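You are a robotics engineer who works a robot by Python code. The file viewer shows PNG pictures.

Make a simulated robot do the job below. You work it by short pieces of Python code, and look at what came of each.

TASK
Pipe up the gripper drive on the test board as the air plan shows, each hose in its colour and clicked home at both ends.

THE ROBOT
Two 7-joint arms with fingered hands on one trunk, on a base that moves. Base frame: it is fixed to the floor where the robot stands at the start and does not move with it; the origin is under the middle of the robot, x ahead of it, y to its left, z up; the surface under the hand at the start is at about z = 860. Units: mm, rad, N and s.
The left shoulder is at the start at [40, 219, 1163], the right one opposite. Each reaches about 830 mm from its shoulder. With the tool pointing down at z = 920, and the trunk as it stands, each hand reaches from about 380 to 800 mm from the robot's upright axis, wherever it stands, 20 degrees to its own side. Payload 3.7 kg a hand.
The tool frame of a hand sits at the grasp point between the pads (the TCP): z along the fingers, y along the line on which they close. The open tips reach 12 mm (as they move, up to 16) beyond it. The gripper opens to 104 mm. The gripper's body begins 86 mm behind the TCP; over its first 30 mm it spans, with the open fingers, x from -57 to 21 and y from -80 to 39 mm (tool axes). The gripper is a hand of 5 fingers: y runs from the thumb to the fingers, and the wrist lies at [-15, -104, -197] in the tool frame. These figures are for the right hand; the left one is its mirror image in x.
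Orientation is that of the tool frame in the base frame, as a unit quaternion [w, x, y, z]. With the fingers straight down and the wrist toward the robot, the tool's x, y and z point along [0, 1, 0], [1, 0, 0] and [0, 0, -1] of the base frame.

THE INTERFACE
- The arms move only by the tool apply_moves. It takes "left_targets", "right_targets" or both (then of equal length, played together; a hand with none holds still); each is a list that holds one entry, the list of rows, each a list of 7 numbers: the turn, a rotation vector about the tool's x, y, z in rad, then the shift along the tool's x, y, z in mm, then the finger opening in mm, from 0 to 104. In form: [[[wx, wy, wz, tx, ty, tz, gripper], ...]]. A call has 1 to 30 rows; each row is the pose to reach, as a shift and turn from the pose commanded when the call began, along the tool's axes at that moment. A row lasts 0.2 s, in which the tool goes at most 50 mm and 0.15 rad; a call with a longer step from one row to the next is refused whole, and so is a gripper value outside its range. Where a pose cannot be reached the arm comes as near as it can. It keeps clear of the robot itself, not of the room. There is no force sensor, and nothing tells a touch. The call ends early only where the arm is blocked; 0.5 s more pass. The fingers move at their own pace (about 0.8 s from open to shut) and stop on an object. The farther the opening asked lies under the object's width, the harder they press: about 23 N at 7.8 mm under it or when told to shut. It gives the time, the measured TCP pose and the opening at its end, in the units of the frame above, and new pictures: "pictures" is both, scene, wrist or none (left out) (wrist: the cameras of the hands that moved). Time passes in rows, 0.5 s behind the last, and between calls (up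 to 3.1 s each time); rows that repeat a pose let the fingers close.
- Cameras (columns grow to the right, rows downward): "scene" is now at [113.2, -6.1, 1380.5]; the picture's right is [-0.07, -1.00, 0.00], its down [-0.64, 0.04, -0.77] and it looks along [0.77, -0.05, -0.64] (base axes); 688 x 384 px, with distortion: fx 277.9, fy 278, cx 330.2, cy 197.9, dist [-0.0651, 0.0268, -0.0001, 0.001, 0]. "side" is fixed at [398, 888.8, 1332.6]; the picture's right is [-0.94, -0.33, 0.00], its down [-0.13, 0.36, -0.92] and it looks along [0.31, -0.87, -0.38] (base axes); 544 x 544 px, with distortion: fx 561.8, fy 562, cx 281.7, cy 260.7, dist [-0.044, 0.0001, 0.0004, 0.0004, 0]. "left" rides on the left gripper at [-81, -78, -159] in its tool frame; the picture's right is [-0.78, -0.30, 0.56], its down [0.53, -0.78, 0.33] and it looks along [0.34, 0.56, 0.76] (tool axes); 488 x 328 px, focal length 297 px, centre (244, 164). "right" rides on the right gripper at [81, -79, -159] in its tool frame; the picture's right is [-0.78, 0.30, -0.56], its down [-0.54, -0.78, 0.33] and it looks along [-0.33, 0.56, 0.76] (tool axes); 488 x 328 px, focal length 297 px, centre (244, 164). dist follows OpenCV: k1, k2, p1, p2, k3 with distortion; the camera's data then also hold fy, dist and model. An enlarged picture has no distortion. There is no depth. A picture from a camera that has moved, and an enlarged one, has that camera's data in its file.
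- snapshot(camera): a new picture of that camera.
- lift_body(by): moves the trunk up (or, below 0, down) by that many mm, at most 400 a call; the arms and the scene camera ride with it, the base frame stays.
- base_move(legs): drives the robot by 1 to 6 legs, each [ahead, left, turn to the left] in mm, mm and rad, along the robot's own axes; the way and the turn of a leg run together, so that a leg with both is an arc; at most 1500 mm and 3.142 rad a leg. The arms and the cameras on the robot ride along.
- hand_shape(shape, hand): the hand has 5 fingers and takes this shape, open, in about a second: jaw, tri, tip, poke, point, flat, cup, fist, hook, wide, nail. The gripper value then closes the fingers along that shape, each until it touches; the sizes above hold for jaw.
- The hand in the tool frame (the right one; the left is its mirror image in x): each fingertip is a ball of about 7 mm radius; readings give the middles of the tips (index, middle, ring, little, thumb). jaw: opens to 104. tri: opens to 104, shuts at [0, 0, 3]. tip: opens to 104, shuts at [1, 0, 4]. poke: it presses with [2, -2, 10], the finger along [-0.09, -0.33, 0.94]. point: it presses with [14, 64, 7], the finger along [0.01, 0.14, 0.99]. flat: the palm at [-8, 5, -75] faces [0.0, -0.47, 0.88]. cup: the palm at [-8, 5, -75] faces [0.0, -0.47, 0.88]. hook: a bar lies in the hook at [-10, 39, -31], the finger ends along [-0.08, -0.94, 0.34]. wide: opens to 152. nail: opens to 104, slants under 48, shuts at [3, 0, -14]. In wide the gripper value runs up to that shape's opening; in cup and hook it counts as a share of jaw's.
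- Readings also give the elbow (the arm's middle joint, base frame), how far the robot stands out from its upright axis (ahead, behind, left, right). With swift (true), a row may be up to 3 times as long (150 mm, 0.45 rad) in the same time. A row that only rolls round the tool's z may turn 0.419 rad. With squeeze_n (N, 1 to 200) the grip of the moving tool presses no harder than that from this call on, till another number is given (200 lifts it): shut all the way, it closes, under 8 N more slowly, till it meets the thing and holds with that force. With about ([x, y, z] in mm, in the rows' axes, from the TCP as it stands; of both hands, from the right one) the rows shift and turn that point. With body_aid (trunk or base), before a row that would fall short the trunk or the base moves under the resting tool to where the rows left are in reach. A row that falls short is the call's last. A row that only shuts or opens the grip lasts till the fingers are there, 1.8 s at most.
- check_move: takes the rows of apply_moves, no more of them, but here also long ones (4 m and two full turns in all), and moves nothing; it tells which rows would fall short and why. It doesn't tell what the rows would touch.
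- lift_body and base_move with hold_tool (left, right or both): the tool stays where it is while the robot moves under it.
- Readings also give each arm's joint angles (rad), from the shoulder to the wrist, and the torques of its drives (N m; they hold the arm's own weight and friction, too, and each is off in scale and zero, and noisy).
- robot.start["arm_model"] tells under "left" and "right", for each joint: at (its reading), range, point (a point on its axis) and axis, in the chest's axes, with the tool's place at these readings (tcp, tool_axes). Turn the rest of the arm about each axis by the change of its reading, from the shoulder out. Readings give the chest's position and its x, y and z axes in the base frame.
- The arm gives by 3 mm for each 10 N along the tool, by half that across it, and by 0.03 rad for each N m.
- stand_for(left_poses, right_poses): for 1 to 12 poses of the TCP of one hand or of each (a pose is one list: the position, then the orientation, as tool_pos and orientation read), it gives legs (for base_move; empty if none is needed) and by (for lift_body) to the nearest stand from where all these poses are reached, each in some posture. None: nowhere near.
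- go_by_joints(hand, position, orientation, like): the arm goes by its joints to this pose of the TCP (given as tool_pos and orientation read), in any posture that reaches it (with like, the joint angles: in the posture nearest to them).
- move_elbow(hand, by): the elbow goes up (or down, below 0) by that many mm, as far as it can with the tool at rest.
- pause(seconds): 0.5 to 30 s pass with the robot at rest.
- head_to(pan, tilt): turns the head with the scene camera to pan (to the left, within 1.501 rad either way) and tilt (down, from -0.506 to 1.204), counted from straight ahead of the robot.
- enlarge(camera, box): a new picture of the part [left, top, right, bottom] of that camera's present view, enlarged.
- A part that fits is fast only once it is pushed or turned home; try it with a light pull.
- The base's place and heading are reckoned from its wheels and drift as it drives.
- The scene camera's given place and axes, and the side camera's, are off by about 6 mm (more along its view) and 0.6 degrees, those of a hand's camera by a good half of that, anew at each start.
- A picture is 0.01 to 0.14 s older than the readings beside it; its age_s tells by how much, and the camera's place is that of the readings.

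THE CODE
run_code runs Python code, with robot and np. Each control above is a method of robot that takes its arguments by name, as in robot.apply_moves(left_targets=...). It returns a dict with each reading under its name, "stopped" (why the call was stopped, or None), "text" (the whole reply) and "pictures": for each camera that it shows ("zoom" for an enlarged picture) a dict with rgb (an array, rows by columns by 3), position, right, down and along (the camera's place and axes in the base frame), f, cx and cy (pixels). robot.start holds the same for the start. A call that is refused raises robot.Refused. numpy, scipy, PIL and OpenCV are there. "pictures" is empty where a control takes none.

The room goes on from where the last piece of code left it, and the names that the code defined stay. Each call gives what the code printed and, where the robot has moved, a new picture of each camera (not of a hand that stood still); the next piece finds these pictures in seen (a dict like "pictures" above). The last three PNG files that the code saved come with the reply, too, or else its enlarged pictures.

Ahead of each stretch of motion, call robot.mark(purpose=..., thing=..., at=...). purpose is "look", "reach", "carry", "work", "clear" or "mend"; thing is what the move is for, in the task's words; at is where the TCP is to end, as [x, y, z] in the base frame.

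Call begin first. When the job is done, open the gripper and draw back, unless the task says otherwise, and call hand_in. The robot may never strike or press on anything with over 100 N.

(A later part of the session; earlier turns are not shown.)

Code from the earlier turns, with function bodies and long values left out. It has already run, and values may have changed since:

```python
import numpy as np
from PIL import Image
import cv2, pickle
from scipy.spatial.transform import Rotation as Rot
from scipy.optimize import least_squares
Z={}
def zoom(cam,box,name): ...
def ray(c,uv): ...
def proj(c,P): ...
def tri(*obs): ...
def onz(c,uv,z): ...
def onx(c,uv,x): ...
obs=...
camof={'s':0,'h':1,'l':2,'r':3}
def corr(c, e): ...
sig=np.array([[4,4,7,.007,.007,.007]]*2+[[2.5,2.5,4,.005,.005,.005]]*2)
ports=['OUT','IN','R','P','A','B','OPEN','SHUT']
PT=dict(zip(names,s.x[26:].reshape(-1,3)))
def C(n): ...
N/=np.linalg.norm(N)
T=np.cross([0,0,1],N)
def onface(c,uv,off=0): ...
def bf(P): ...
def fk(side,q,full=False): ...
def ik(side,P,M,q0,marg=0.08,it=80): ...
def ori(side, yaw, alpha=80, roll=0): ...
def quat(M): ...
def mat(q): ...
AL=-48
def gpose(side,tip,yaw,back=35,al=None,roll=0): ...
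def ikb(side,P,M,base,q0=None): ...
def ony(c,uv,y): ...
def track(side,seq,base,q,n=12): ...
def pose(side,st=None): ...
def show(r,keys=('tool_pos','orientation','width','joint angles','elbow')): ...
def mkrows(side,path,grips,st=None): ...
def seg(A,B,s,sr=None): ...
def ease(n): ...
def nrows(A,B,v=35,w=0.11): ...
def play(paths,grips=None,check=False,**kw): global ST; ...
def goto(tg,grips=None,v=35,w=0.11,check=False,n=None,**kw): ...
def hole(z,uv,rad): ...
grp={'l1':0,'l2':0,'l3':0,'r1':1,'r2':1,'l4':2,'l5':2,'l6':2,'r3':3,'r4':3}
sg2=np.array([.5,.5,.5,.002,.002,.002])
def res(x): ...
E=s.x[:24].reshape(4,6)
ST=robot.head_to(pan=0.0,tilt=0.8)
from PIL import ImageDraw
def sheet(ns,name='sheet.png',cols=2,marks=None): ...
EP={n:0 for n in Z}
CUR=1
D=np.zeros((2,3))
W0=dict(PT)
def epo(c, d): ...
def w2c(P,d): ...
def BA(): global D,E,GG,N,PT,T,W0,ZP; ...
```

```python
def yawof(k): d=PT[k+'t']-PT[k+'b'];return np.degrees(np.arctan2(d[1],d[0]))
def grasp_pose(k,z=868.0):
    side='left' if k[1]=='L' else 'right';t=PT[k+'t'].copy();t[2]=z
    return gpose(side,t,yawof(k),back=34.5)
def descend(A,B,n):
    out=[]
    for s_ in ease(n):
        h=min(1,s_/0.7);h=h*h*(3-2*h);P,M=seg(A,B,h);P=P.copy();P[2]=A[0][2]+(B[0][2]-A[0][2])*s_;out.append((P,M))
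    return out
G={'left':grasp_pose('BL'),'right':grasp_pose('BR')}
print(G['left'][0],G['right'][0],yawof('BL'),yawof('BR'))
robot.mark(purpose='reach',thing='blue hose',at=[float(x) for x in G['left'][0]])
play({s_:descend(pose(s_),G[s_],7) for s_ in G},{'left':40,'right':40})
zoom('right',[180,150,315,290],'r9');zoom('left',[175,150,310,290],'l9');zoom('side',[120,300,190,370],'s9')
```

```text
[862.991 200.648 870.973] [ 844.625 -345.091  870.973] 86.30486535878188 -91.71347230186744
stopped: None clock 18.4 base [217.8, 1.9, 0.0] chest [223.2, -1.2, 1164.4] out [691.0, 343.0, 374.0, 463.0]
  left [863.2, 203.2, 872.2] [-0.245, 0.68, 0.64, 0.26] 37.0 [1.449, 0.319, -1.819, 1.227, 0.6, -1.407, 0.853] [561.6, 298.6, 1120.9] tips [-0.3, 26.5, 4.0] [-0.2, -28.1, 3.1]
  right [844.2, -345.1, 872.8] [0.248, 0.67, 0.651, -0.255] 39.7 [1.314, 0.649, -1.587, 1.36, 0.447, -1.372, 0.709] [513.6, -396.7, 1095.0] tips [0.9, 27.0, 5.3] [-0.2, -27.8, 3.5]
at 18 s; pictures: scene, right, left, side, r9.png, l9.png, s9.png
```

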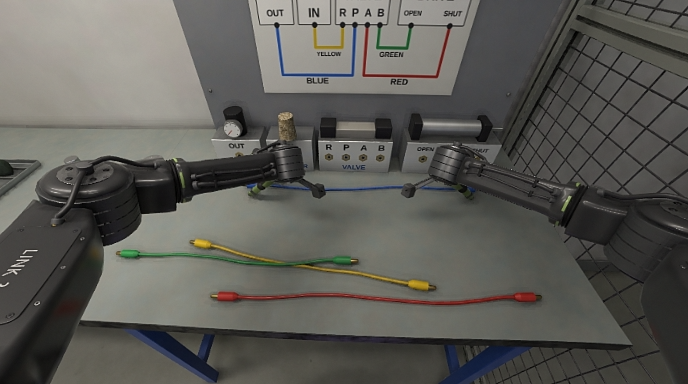

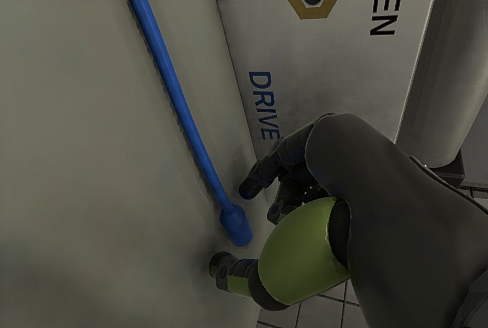

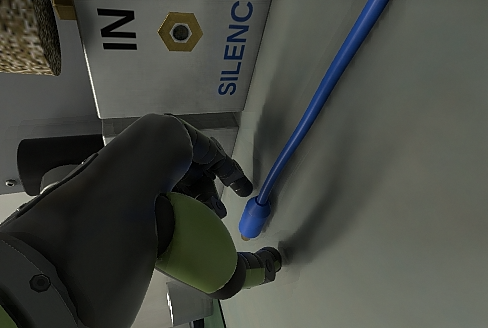

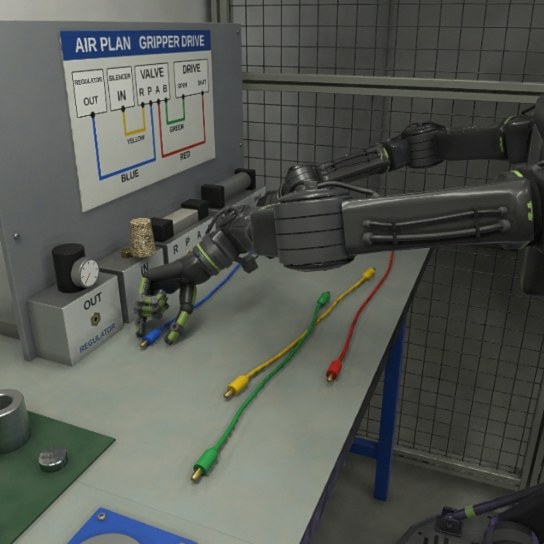

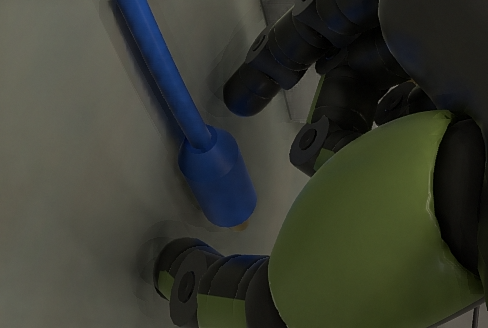

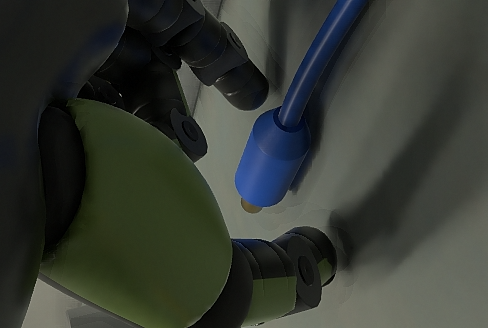

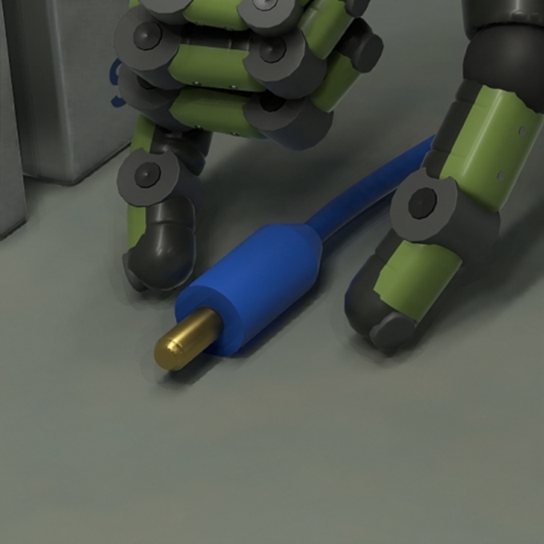

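```python
def CC(n):  # corrected camera in the current frame
    c=C(n)
    if n[0]=='s':
        d=D[CUR];R=Rot.from_rotvec([0,0,d[2]]).as_matrix().T;c=dict(c);c['position']=w2c(c['position'],d)
        for a in ['right','down','along']:c[a]=R@c[a]
    return c
def projn(c,P):
    q=(np.atleast_2d(P)-c['position'])@np.array([c['right'],c['down'],c['along']]).T
    return np.c_[c['cx']+c['f']*q[:,0]/q[:,2],c['cy']+c['f']*q[:,1]/q[:,2]]
RINGS=[(0,2.5),(1.5,3.9),(15.5,3.9),(15.5,8.7),(45,8.7),(52.7,4.4)]
def rings(tip,d,m=48):
    a=np.cross(d,[0,0,1.]);a/=np.linalg.norm(a);b=np.cross(d,a);t=np.linspace(0,2*np.pi,m,endpoint=False)
    return [tip-d*s_+r_*(np.outer(np.cos(t),a)+np.outer(np.sin(t),b)) for s_,r_ in RINGS]
def overlay(n,plugs=(),balls=(),pts=(),sc=2,name=None):
    c=CC(n);im=cv2.resize(Z[n]['rgb'],None,fx=sc,fy=sc,interpolation=cv2.INTER_CUBIC)
    im=(255*(im/255.)**0.7).astype(np.uint8).copy()
    f=lambda p:np.round(((p+.5)*sc-.5)*16).astype(np.int32)
    for tip,d in plugs:
        for R_ in rings(tip,d): cv2.polylines(im,[f(projn(c,R_))],True,(255,0,255),1,cv2.LINE_AA,4)
    for b in balls:
        p=f(projn(c,b)[0]);r_=7*c['f']/((b-c['position'])@c['along'])*sc;cv2.circle(im,tuple(map(int,p)),int(r_*16),(0,255,255),1,cv2.LINE_AA,4)
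    for b in pts:
        p=f(projn(c,b)[0]);cv2.circle(im,tuple(map(int,p)),40,(255,0,0),1,cv2.LINE_AA,4)
    Image.fromarray(im).save((name or n+'o')+'.png')
def tips(side):
    P,M=pose(side);return [P+M@np.array(ST[side+'_fingertips'][i]) for i in (0,4)]
def pl(k): d=PT[k+'t']-PT[k+'b'];return PT[k+'t'],d/np.linalg.norm(d)
print(tips('left'),tips('right'))
overlay('r9',[pl('BR')],tips('right'));overlay('l9',[pl('BL')],tips('left'));overlay('s9',[pl('BL')],tips('left'))
```

```text
[array([889.798, 204.041, 869.011]), array([835.266, 206.814, 869.769])] [array([ 871.109, -348.725,  868.252]), array([ 816.341, -346.78 ,  870.311])]
at 18 s; pictures: r9o.png, l9o.png, s9o.png
```

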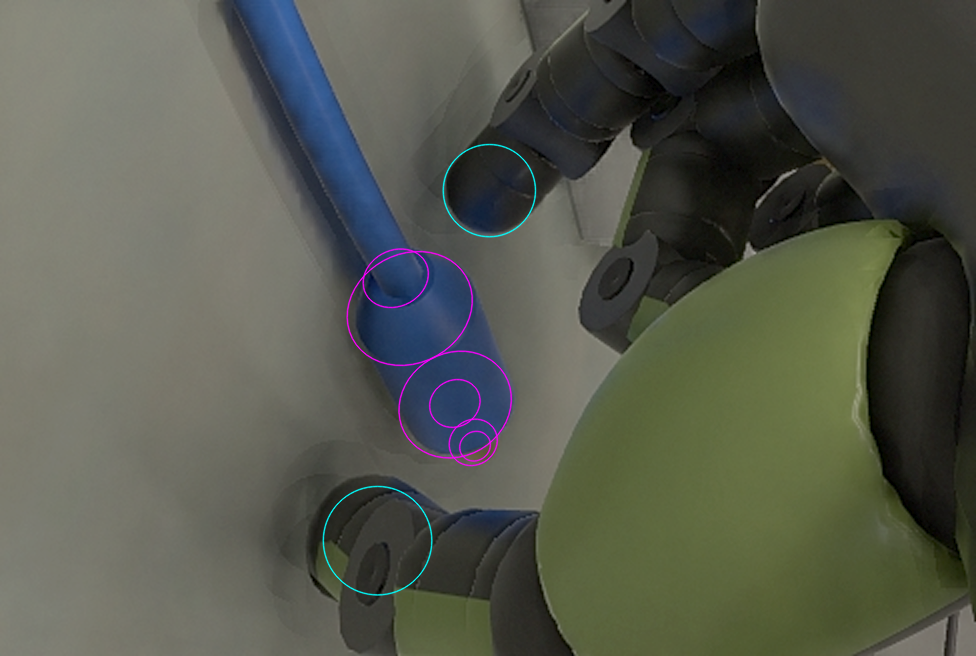

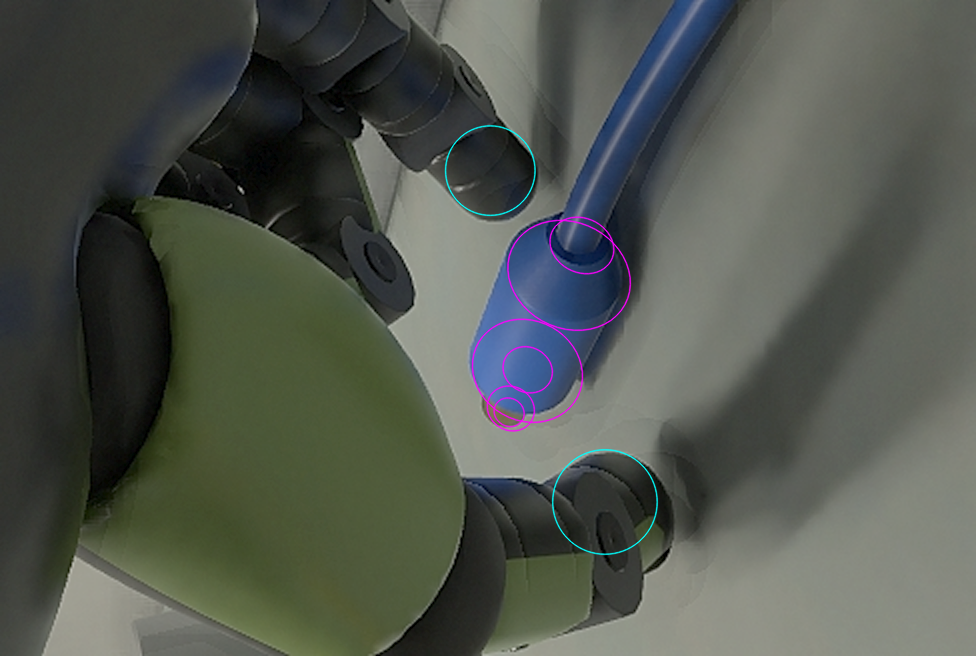

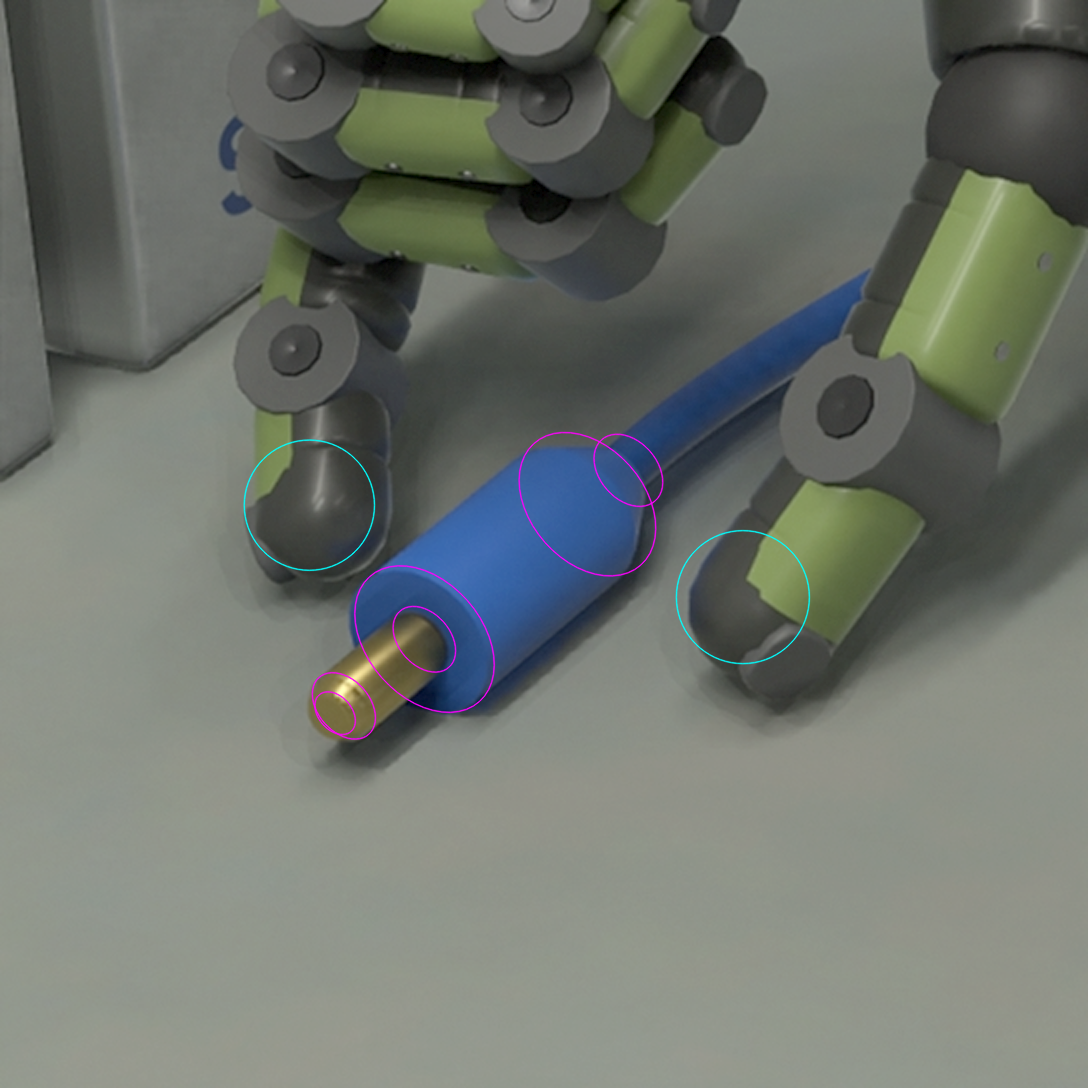

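```python
def shifted(side,dv): P,M=pose(side);return P+np.array(dv,float),M
tl=shifted('left',[0,-2,-0.8]);tr=shifted('right',[0.5,0,-0.8])
play({'left':[tl]*5,'right':[tr]*5},{'left':[26,18,8,0,0],'right':[26,18,8,0,0]})
zoom('right',[180,150,315,290],'r9');zoom('left',[175,150,310,290],'l9');zoom('side',[120,300,190,370],'s9')
print(tips('left'),tips('right'))
overlay('r9',[pl('BR')],tips('right'));overlay('l9',[pl('BL')],tips('left'));overlay('s9',[pl('BL')],tips('left'))
```

```text
stopped: None clock 20.3 base [217.7, 1.9, 0.0] chest [222.9, 0.9, 1162.7] out [682.0, 343.0, 372.0, 461.0]
  left [862.1, 199.4, 872.4] [-0.245, 0.68, 0.64, 0.261] 8.9 [1.445, 0.312, -1.819, 1.222, 0.599, -1.407, 0.855] [566.7, 298.3, 1120.8] tips [-0.2, 9.6, 4.0] [0.1, -16.2, 3.8]
  right [846.8, -343.1, 871.9] [0.25, 0.669, 0.651, -0.256] 16.3 [1.312, 0.644, -1.587, 1.349, 0.445, -1.368, 0.707] [514.3, -396.2, 1096.1] tips [0.8, 12.8, 3.4] [0.5, -12.1, 1.8]
[array([871.839, 201.336, 869.3  ]), array([846.092, 202.996, 869.626])] [array([ 859.554, -345.12 ,  868.852]), array([ 834.684, -343.607,  870.213])]
at 20 s; pictures: scene, right, left, side, r9o.png, l9o.png, s9o.png
```

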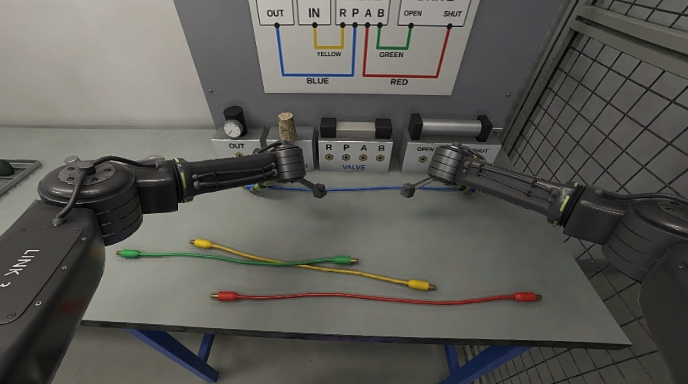

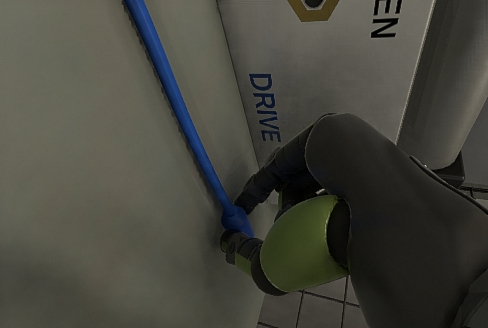

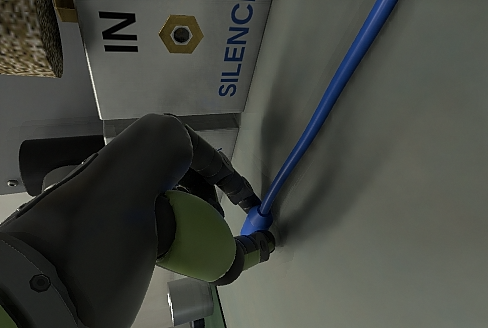

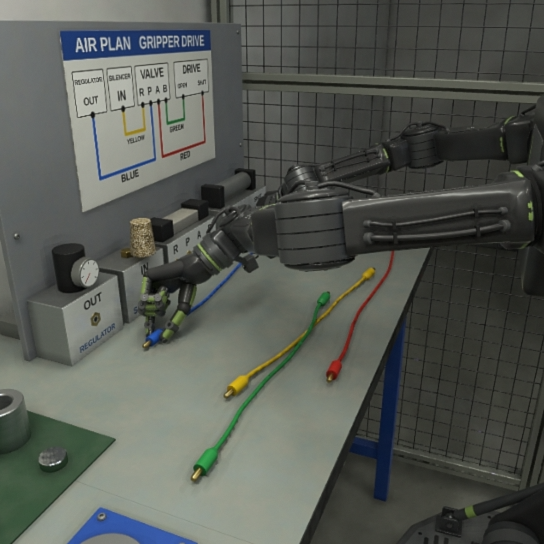

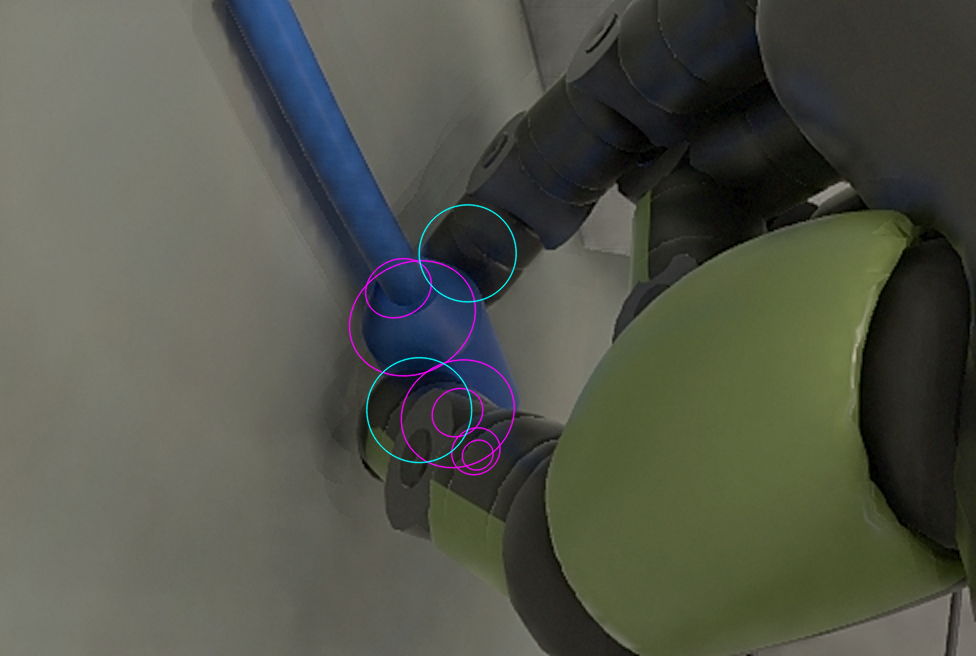

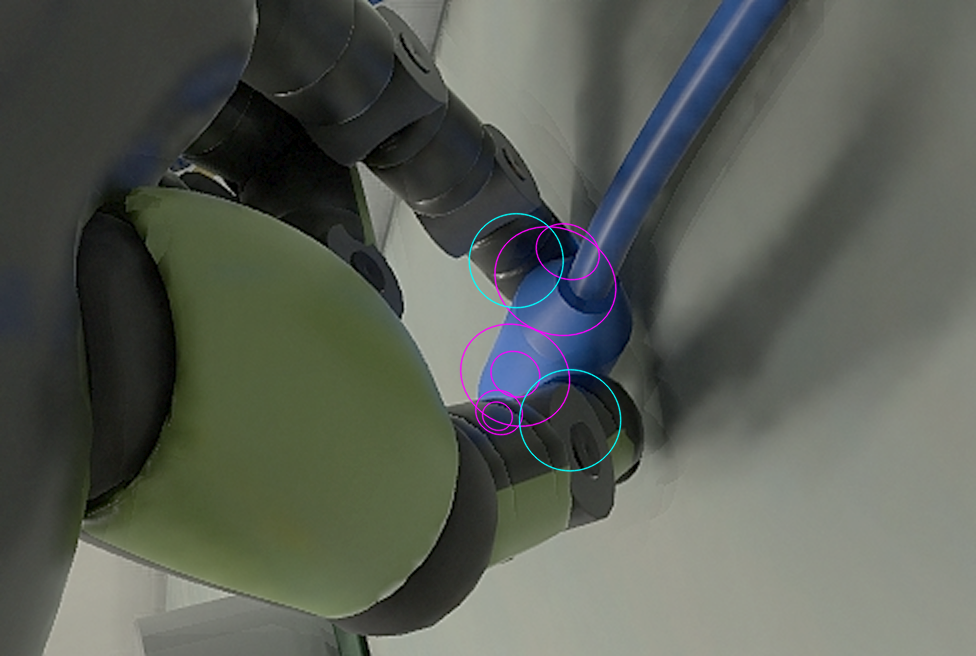

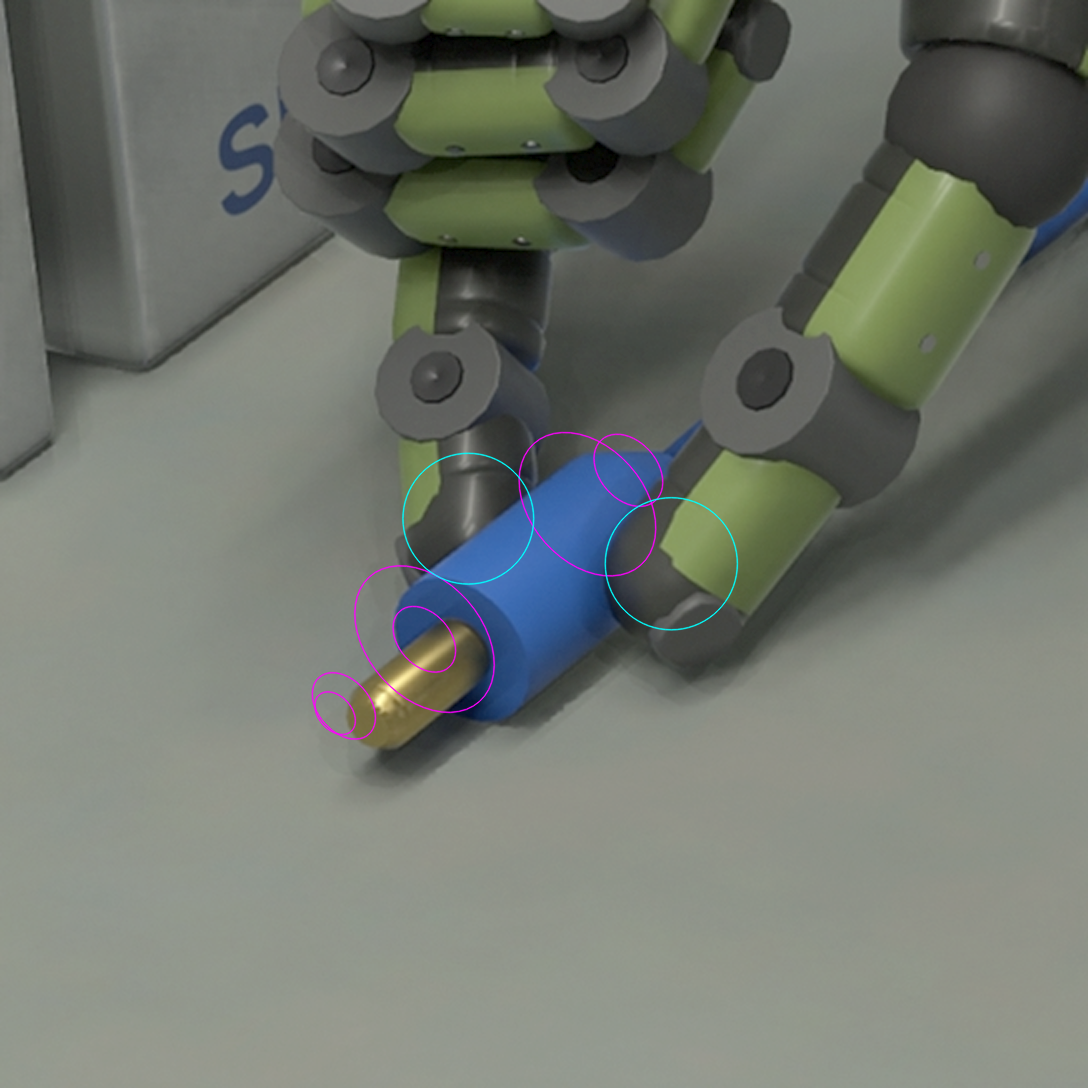

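```python
RINGS=[(0,2.4),(1.5,3.9),(15.5,3.9),(15.5,8.1),(45,8.1),(52.7,4.2)]
INH={}
def setinh(side,tip,d):
    P,M=pose(side);INH[side]=(M.T@(tip-P),M.T@d)
def plugnow(side):
    P,M=pose(side);return P+M@INH[side][0],M@INH[side][1]
def aim(side,tip,d=None,M=None):
    d=N if d is None else d
    if M is None: M=ori(side,np.degrees(np.arctan2(N[1],N[0])),AL)
    c=M@INH[side][1];ax=np.cross(c,d);M=Rot.from_rotvec(ax/max(np.linalg.norm(ax),1e-9)*np.arccos(np.clip(c@d,-1,1))).as_matrix()@M
    return tip-M@INH[side][0],M
setinh('left',pl('BL')[0]+[-4,0,0],np.array([pl('BL')[1][0],pl('BL')[1][1],0]));setinh('right',pl('BR')[0],np.array([pl('BR')[1][0],pl('BR')[1][1],0]))
print(INH)
def carry(A,B,n,lift=15,bulge=25,lag=1.3):
    out=[]
    for s_ in ease(n):
        P,M=seg(A,B,s_**lag,s_);P=P.copy();u=min(1,s_/0.25)
        P[2]=A[0][2]+(B[0][2]-A[0][2])*(1-(1-u)**2)+lift*np.sin(np.pi*s_**0.7);P[0]-=bulge*np.sin(np.pi*s_);out.append((P,M))
    return out
TG={'left':aim('left',PT['OUT']-N*22),'right':aim('right',PT['P']-N*22)}
paths={s_:carry(pose(s_),TG[s_],18) for s_ in TG}
r=play(paths,check=True);print({k:v for k,v in r.items() if k not in('text','pictures')})
```

```text
{'left': (array([24.977, -3.051, 29.405]), array([0.744, 0.004, 0.668])), 'right': (array([-26.006,  -2.242,  29.744]), array([-0.744, -0.003,  0.668]))}
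every row is in reach
left fingertips at the last pose, as now bent (base frame): [[878.0, 239.0, 910.0], [848.0, 253.0, 959.0], [855.0, 258.0, 976.0], [860.0, 257.0, 987.0], [879.0, 265.0, 912.0]]
right fingertips at the last pose, as now bent (base frame): [[864.0, -21.0, 909.0], [830.0, -35.0, 962.0], [837.0, -39.0, 977.0], [842.0, -39.0, 989.0], [863.0, -46.0, 911.0]]
{'stopped': None, 'every row is in reach': '', 'left fingertips at the last pose, as now bent (base frame)': [[878.0, 239.0, 910.0], [848.0, 253.0, 959.0], [855.0, 258.0, 976.0], [860.0, 257.0, 987.0], [879.0, 265.0, 912.0]], 'right fingertips at the last pose, as now bent (base frame)': [[864.0, -21.0, 909.0], [830.0, -35.0, 962.0], [837.0, -39.0, 977.0], [842.0, -39.0, 989.0], [863.0, -46.0, 911.0]]}
at 20 s; pictures: scene, side
```

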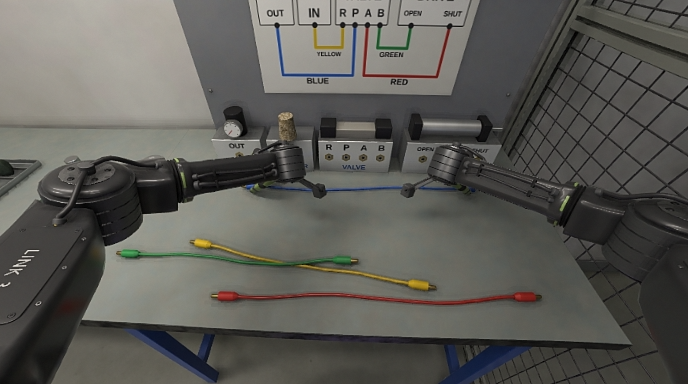

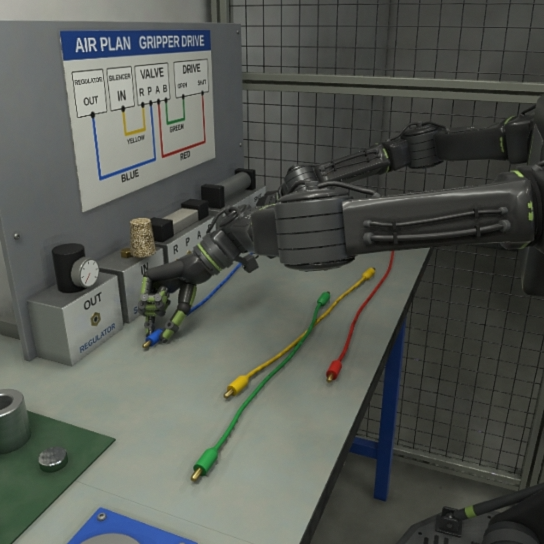

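```python
robot.mark(purpose='carry',thing='blue hose to regulator OUT and valve P',at=[float(x) for x in TG['left'][0]])
play(paths)
def look(cam,P,name,half=35):
    c=robot.snapshot(camera=cam)['pictures'][cam];c=corr(c,E[camof[{'scene':'h'}.get(cam,cam[0])]])
    H,W=c['rgb'].shape[:2];uv=proj(c,P);dist=(P-c['position'])@c['along']
    h=max(half*c['f']/dist,H/12);w=h*W/H
    if not(dist>0 and 0<=uv[0]<W and 0<=uv[1]<H): print(name,'out of view',uv);return None
    u=np.clip(uv[0],w,W-w);v=np.clip(uv[1],h,H-h)
    return zoom(cam,[int(round(u-w)),int(round(v-h)),int(round(u+w)),int(round(v+h))],name)
look('side',PT['OUT']-N*30,'sa');look('scene',PT['OUT']-N*30,'ha');look('right',PT['OUT']-N*30,'ra');look('left',PT['OUT']-N*35,'la')
for n in ['sa','ha','ra']:
    if n in Z: overlay(n,[plugnow('left')],tips('left'),[PT['OUT']])
```

```text
stopped: None clock 25.2 base [217.8, 1.9, 0.0] chest [222.2, 1.5, 1164.0] out [673.0, 342.0, 508.0, 419.0]
  left [876.8, 249.1, 912.9] [0.004, 0.935, -0.013, 0.354] 11.3 [1.417, 0.846, -1.614, 1.213, 2.225, -0.639, -1.883] [483.9, 440.2, 1129.1] tips [-0.7, 10.6, 4.0] [-0.7, -14.1, 3.3]
  right [862.1, -32.4, 913.7] [0.359, 0.021, 0.933, -0.01] 15.8 [1.539, 0.469, -1.827, 1.403, 1.292, -0.382, -0.632] [546.3, -347.3, 1150.3] tips [0.8, 12.8, 3.4] [0.5, -12.1, 1.8]
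at 25 s; pictures: scene, right, left, side, sao.png, hao.png, rao.png
```

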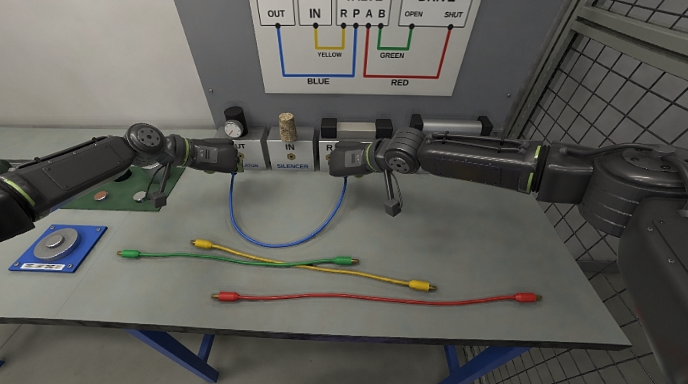

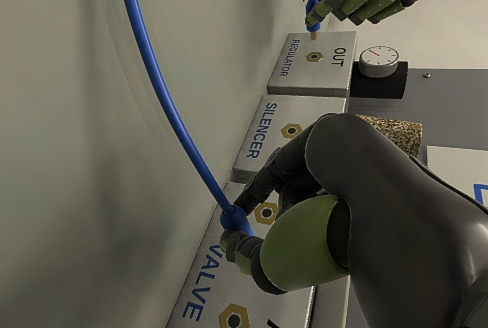

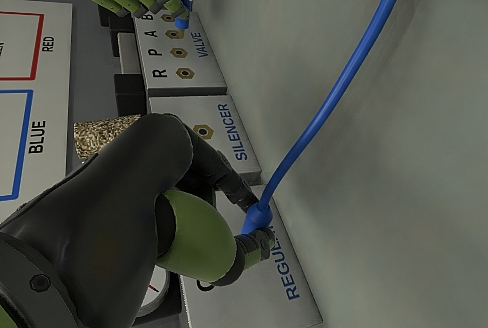

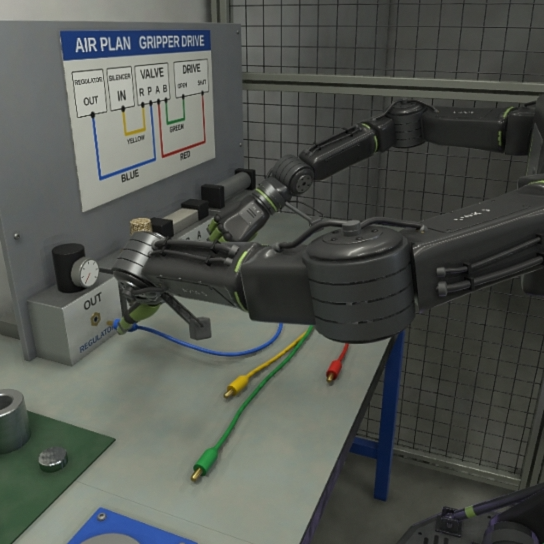

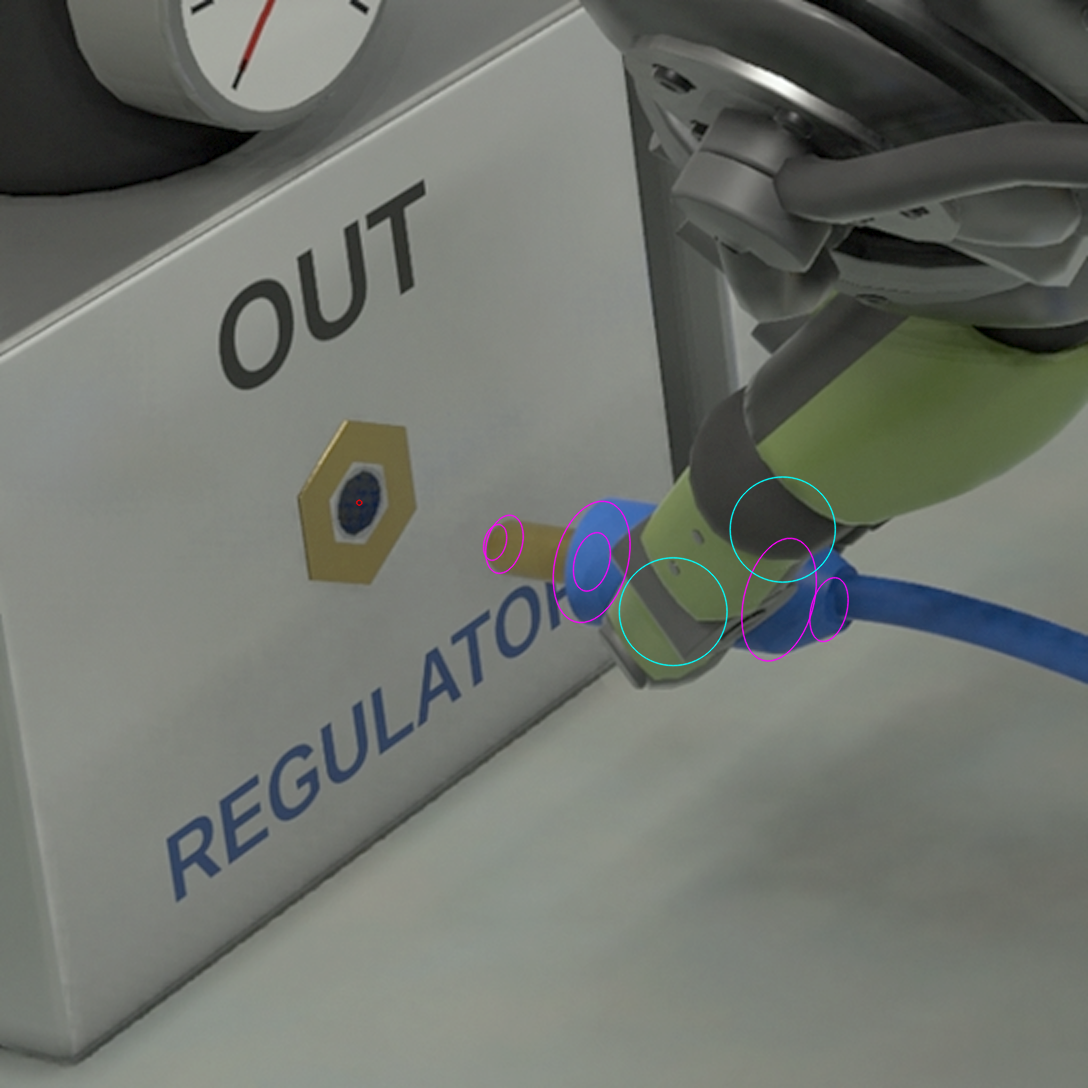

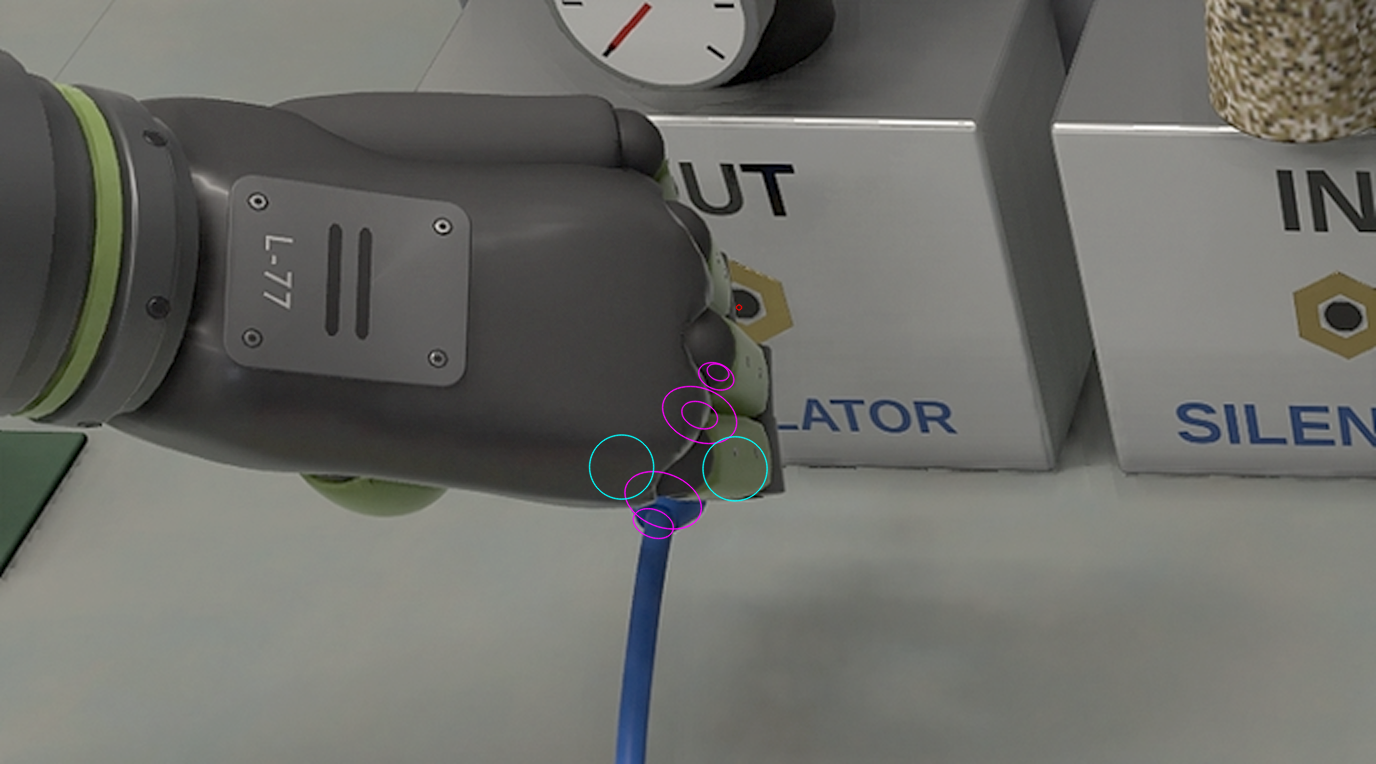

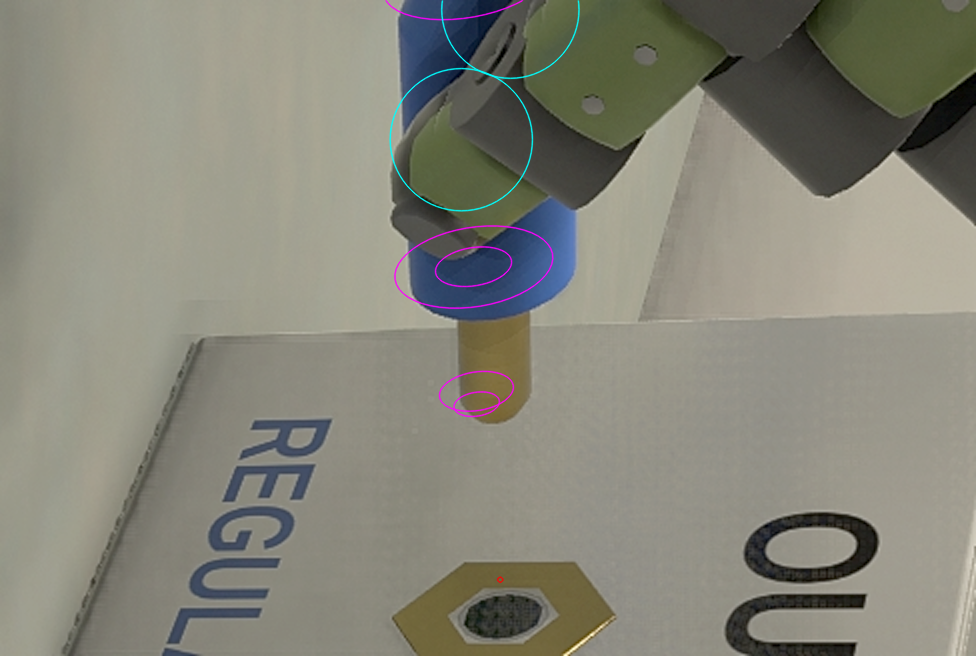

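```python
from scipy.ndimage import map_coordinates
from scipy.spatial import ConvexHull
HUE={'B':(220,25,.45),'G':(140,22,.4),'R':(0,16,.45),'Y':(47,14,.55),'pin':(43,14,.3)}
def cmap(rgb,col):
    h,w,smin=HUE[col];x=cv2.GaussianBlur(rgb.astype(np.float32)/255,(0,0),0.7);hsv=cv2.cvtColor(x,cv2.COLOR_RGB2HSV)
    dh=np.abs((hsv[...,0]-h+180)%360-180)
    return np.clip((1.5*w-dh)/(0.5*w),0,1)*np.clip((hsv[...,1]-0.12)/(smin+0.1),0,1)*np.clip(hsv[...,2]/0.08,0,1)
def frame(d):
    a=np.cross(d,[0,0,1.]);a/=np.linalg.norm(a);return a,np.cross(d,a)
def mpts(tip,d,idx,RG=None):
    RG=np.array(RINGS if RG is None else RG);a,b=frame(d);i=idx[:,0].astype(int);j=idx[:,1].astype(int);w=idx[:,4]
    f=lambda i,t: tip-np.outer(RG[i,0],d)+RG[i,1][:,None]*(np.outer(np.cos(t),a)+np.outer(np.sin(t),b))
    return f(i,idx[:,2])*(1-w)[:,None]+f(j,idx[:,3])*w[:,None]
def sil(c,tip,d,RG=None,step=3):
    m=72;t=np.linspace(0,2*np.pi,m,endpoint=False);out={};hull={}
    for part,rs in [('pin',[0,1,2]),('body',[3,4,5])]:
        idx=np.array([[i,i,a,a,0] for i in rs for a in t]);uv=projn(c,mpts(tip,d,idx,RG));v=ConvexHull(uv).vertices;hull[part]=uv[v].astype(np.float32)
        L=[];Nn=[];acc=0
        for p,q in zip(v,np.roll(v,-1)):
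            e=uv[q]-uv[p];l=np.linalg.norm(e)
            while acc<l: L.append([idx[p,0],idx[q,0],idx[p,2],idx[q,2],acc/l]);Nn.append([e[1]/l,-e[0]/l]);acc+=step
            acc-=l
        out[part]=(np.array(L),np.array(Nn))
    res={}
    for part,oth in [('pin','body'),('body','pin')]:
        L,Nn=out[part];uv=projn(c,mpts(tip,d,L,RG))
        k=np.array([cv2.pointPolygonTest(hull[oth],tuple(map(float,p)),True)<-2 for p in uv])
        if part=='body':k&=~((L[:,0]==5)&(L[:,1]==5))
        res[part]=(L[k],Nn[k])
    return res
def match(c,maps,tip,d,win,RG=None):
    o=[]
    for part,(L,Nn) in sil(c,tip,d,RG).items():
        if len(L)==0: continue
        uv=projn(c,mpts(tip,d,L,RG));s=np.arange(-win-3,win+3.01,0.5);Q=uv[:,None]+s[None,:,None]*Nn[:,None]
        pr=map_coordinates(maps[part],[Q[...,1],Q[...,0]],order=1,cval=np.nan)
        for i in range(len(L)):
            p=pr[i]
            if np.isnan(p).any():continue
            g=p[:-10]-p[10:];j=np.argmax(g)
            if g[j]<0.35:continue
            mid=(p[j]+p[j+10])/2;seg_=p[j:j+11];k=np.nonzero((seg_[:-1]>=mid)&(seg_[1:]<mid))[0][0]
            off=s[j+k]+0.5*(seg_[k]-mid)/(seg_[k]-seg_[k+1])
            o.append(np.r_[L[i],Nn[i],uv[i]+off*Nn[i]])
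    return np.array(o).reshape(-1,9)
def dvec(yaw,pit): return np.array([np.cos(yaw)*np.cos(pit),np.sin(yaw)*np.cos(pit),np.sin(pit)])
def fitplug(cams,col,tip,d,prior=(3,0.06),wins=(3,2,1.2,0.8),shape=False,verbose=True):
    maps={n:{'pin':cmap(c['rgb'],'pin'),'body':cmap(c['rgb'],col)} for n,c in cams.items()}
    x0=np.r_[tip,np.arctan2(d[1],d[0]),np.arcsin(d[2])];x=x0.copy();R0=np.array(RINGS)
    def RGof(y): return np.array([(0,y[0]),(y[1],y[2]),(y[3],y[2]),(y[3],y[4]),(y[5],y[4]),(y[6],y[7])])
    y0=np.array([R0[0,1],R0[1,0],R0[1,1],R0[2,0],R0[3,1],R0[4,0],R0[5,0],R0[5,1]])
    if shape:x=np.r_[x,y0]
    for w in wins:
        RG=RGof(x[5:]) if shape else R0
        ms={n:match(c,maps[n],x[:3],dvec(*x[3:5]),max(2.5,round(w*c['f']/((x[:3]-c['position'])@c['along']))),RG) for n,c in cams.items()}
        def res(x):
            RG=RGof(x[5:]) if shape else R0
            o=[(x[:3]-x0[:3])/prior[0],(x[3:5]-x0[3:5])/prior[1]]
            if shape:o.append((x[5:]-y0)/1.5)
            for n,m in ms.items():
                if len(m):o.append(((projn(cams[n],mpts(x[:3],dvec(*x[3:5]),m[:,:5],RG))-m[:,7:9])*m[:,5:7]).sum(1)/1.2)
            return np.concatenate(o)
        s=least_squares(res,x,loss='cauchy',x_scale='jac');x=s.x
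    sd_=np.sqrt(np.diag(np.linalg.inv(s.jac.T@s.jac)))
    if verbose:print('fit tip',x[:3],'yaw,pitch',np.degrees(x[3:5]),'sd',sd_[:3],np.degrees(sd_[3:5]),{n:len(m) for n,m in ms.items()},'med res',np.median(np.abs(s.fun))*1.2)
    if shape:print(RGof(x[5:]))
    global LASTM;LASTM=ms
    return x[:3],dvec(*x[3:5])
for n in ['l4','l7','s1','h1']:
    print(n);fitplug({n:CC(n)},'B',*pl('BL'),shape=True,prior=(1.5,0.02))
fitplug({'l3':CC('l3')},'G',*pl('GR'),shape=True,prior=(1.5,0.02));fitplug({'h4':CC('h4')},'G',*pl('GR'),shape=True,prior=(1.5,0.02));fitplug({'h3':CC('h3')},'R',*pl('RL'),shape=True,prior=(1.5,0.02))
```

```text
l4
fit tip [866.159 237.359 868.49 ] yaw,pitch [86.017 -0.684] sd [1.729 1.056 0.839] [1.124 0.576] {'l4': 116} med res 0.10868738193978877
[[ 0.     2.542]
 [ 1.64   3.545]
 [16.171  3.545]
 [16.171  8.379]
 [44.356  8.379]
 [52.725  4.25 ]]
l7
fit tip [865.001 237.674 866.899] yaw,pitch [86.354 -1.48 ] sd [0.731 1.146 1.018] [0.605 0.879] {'l7': 127} med res 0.23879457979773944
[[ 0.     2.4  ]
 [ 1.076  3.389]
 [16.185  3.389]
 [16.185  8.296]
 [44.73   8.296]
 [52.878  4.65 ]]
s1
fit tip [865.725 238.103 866.982] yaw,pitch [86.963 -1.255] sd [0.862 1.211 0.848] [0.979 0.912] {'s1': 88} med res 0.15346664780429753
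[[ 0.     2.627]
 [ 1.952  3.715]
 [15.613  3.715]
 [15.613  8.481]
 [42.747  8.481]
 [52.438  3.612]]
h1
fit tip [865.751 237.88  867.912] yaw,pitch [86.102 -1.095] sd [1.385 0.644 0.95 ] [0.995 0.724] {'h1': 71} med res 0.12724360016800457
[[ 0.     2.491]
 [ 1.673  3.643]
 [16.053  3.643]
 [16.053  8.45 ]
 [44.609  8.45 ]
 [52.775  4.35 ]]
fit tip [634.75  -51.271 867.136] yaw,pitch [-92.648  -0.222] sd [0.617 0.546 1.502] [0.464 1.061] {'l3': 156} med res 0.17296024226767126
[[ 0.     2.377]
 [ 1.725  3.743]
 [15.8    3.743]
 [15.8    8.262]
 [43.928  8.262]
 [52.59   3.974]]
fit tip [635.461 -51.688 867.911] yaw,pitch [-93.029  -0.146] sd [1.224 0.286 1.198] [0.835 0.816] {'h4': 92} med res 0.18408490443869463
[[ 0.     2.436]
 [ 1.807  3.912]
 [15.878  3.912]
 [15.878  8.318]
 [43.946  8.318]
 [52.541  3.88 ]]
fit tip [559.918 229.899 867.86 ] yaw,pitch [88.507 -0.695] sd [1.164 0.716 1.337] [0.77  0.881] {'h3': 91} med res 0.13502462259689588
[[ 0.     2.571]
 [ 1.856  3.702]
 [15.818  3.702]
 [15.818  8.595]
 [43.974  8.595]
 [52.806  4.425]]
at 25 s; pictures: none, as the robot has not moved
```

```python
RINGS=[(0,2.5),(1.7,3.68),(16,3.68),(16,8.33),(44.1,8.33),(52.6,4.1)]
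FIX={}
_CC=CC
def CC(n):
    c=_CC(n)
    if n in FIX and FIX[n][0] is Z[n]: c=corr(c,np.r_[0,0,0,FIX[n][1]])
    return c
def portuv(n,k,c=None):
    c=c or _CC(n);uv=proj(c,PT[k]);ppm=c['f']/((PT[k]-c['position'])@c['along'])
    u,st=hole(Z[n],uv,9*ppm);u,st=hole(Z[n],u,9*ppm)
    t=np.linspace(0,2*np.pi,40);e=projn(c,PT[k]+4*(np.outer(np.cos(t),T)+np.outer(np.sin(t),[0,0,1])))
    return u,st[2]/cv2.contourArea(e.astype(np.float32)),(u-uv)/ppm
def fixcam(n,k,src=None):
    src=src or n;c=_CC(src);u,ar,dm=portuv(src,k,c)
    s=least_squares(lambda w:proj(corr(c,np.r_[0,0,0,w,0]),PT[k])-u,np.zeros(2));FIX[n]=(Z[n],np.r_[s.x,0])
    print(n,k,'port shift mm',dm,'area',round(ar,2))
def rel(tip,d,k):
    q=tip-PT[k];print('  vs',k,'along %.2f left %.2f up %.2f | yaw %.2f pitch %.2f'%(q@N,q@T,q[2],np.degrees(np.arctan2(d@T,d@N)),np.degrees(np.arcsin(d[2]))))
def osheet(ns,plugs,pts,name='o.png',sc=1.5):
    ims=[]
    for n in ns: overlay(n,plugs,(),pts,sc=sc,name='tmp');ims.append(Image.open('tmp.png').copy())
    import os;os.remove('tmp.png')
    cols=min(2,len(ims));W=max(i.width for i in ims);H=max(i.height for i in ims);S=Image.new('RGB',(W*cols,H*((len(ims)+cols-1)//cols)))
    for i,im in enumerate(ims):ImageDraw.Draw(im).text((3,3),ns[i],fill=(255,255,0));S.paste(im,((i%cols)*W,(i//cols)*H))
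    S.save(name)
fixcam('sa','OUT');fixcam('ra','OUT')
look('left',PT['IN'],'lp',20);fixcam('la','IN','lp')
tl=fitplug({n:CC(n) for n in ['sa','ra']},'B',*plugnow('left'));rel(*tl,'OUT');rel(*plugnow('left'),'OUT')
t2=fitplug({n:CC(n) for n in ['sa','ra','la']},'B',*tl);rel(*t2,'OUT')
look('left',PT['P']-N*30,'lb');look('right',PT['P']-N*35,'rb');look('right',PT['A'],'rp',20);look('scene',PT['P']-N*30,'hb')
fixcam('lb','P');fixcam('rb','A','rp')
tr=fitplug({n:CC(n) for n in ['lb','rb']},'B',*plugnow('right'));rel(*tr,'P');rel(*plugnow('right'),'P')
osheet(['sa','ra','la'],[tl],[PT['OUT']],'o1.png');osheet(['lb','rb','rp','hb'],[tr],[PT['P'],PT['R'],PT['A']],'o2.png')
```

```text
sa OUT port shift mm [-0.005  0.03 ] area 1.04
ra OUT port shift mm [0.218 4.173] area 1.02
la IN port shift mm [0.087 2.053] area 1.09
fit tip [912.758 253.604 909.014] yaw,pitch [ 1.383 -0.848] sd [0.065 0.108 0.055] [0.246 0.119] {'sa': 84, 'ra': 99} med res 0.3801808469037712
  vs OUT along -23.90 left 1.79 up -0.35 | yaw 3.89 pitch -0.85
  vs OUT along -21.49 left -0.59 up -1.95 | yaw 0.75 pitch -0.48
fit tip [912.74  253.679 908.963] yaw,pitch [ 2.255 -1.18 ] sd [0.057 0.109 0.053] [0.195 0.113] {'sa': 84, 'ra': 101, 'la': 83} med res 0.4637724651512705
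  vs OUT along -23.92 left 1.87 up -0.40 | yaw 4.77 pitch -1.18
lb P port shift mm [-0.054  2.321] area 1.1
rb A port shift mm [0.149 4.193] area 1.16
fit tip [901.082 -33.276 908.665] yaw,pitch [-3.004  1.267] sd [0.079 0.195 0.069] [0.32  0.143] {'lb': 112, 'rb': 74} med res 0.37981342917478866
  vs P along -23.03 left 2.72 up -0.74 | yaw -0.49 pitch 1.27
  vs P along -22.78 left -0.47 up -0.33 | yaw -0.32 pitch 0.15
at 25 s; pictures: rp.png, hb.png, o1.png
```

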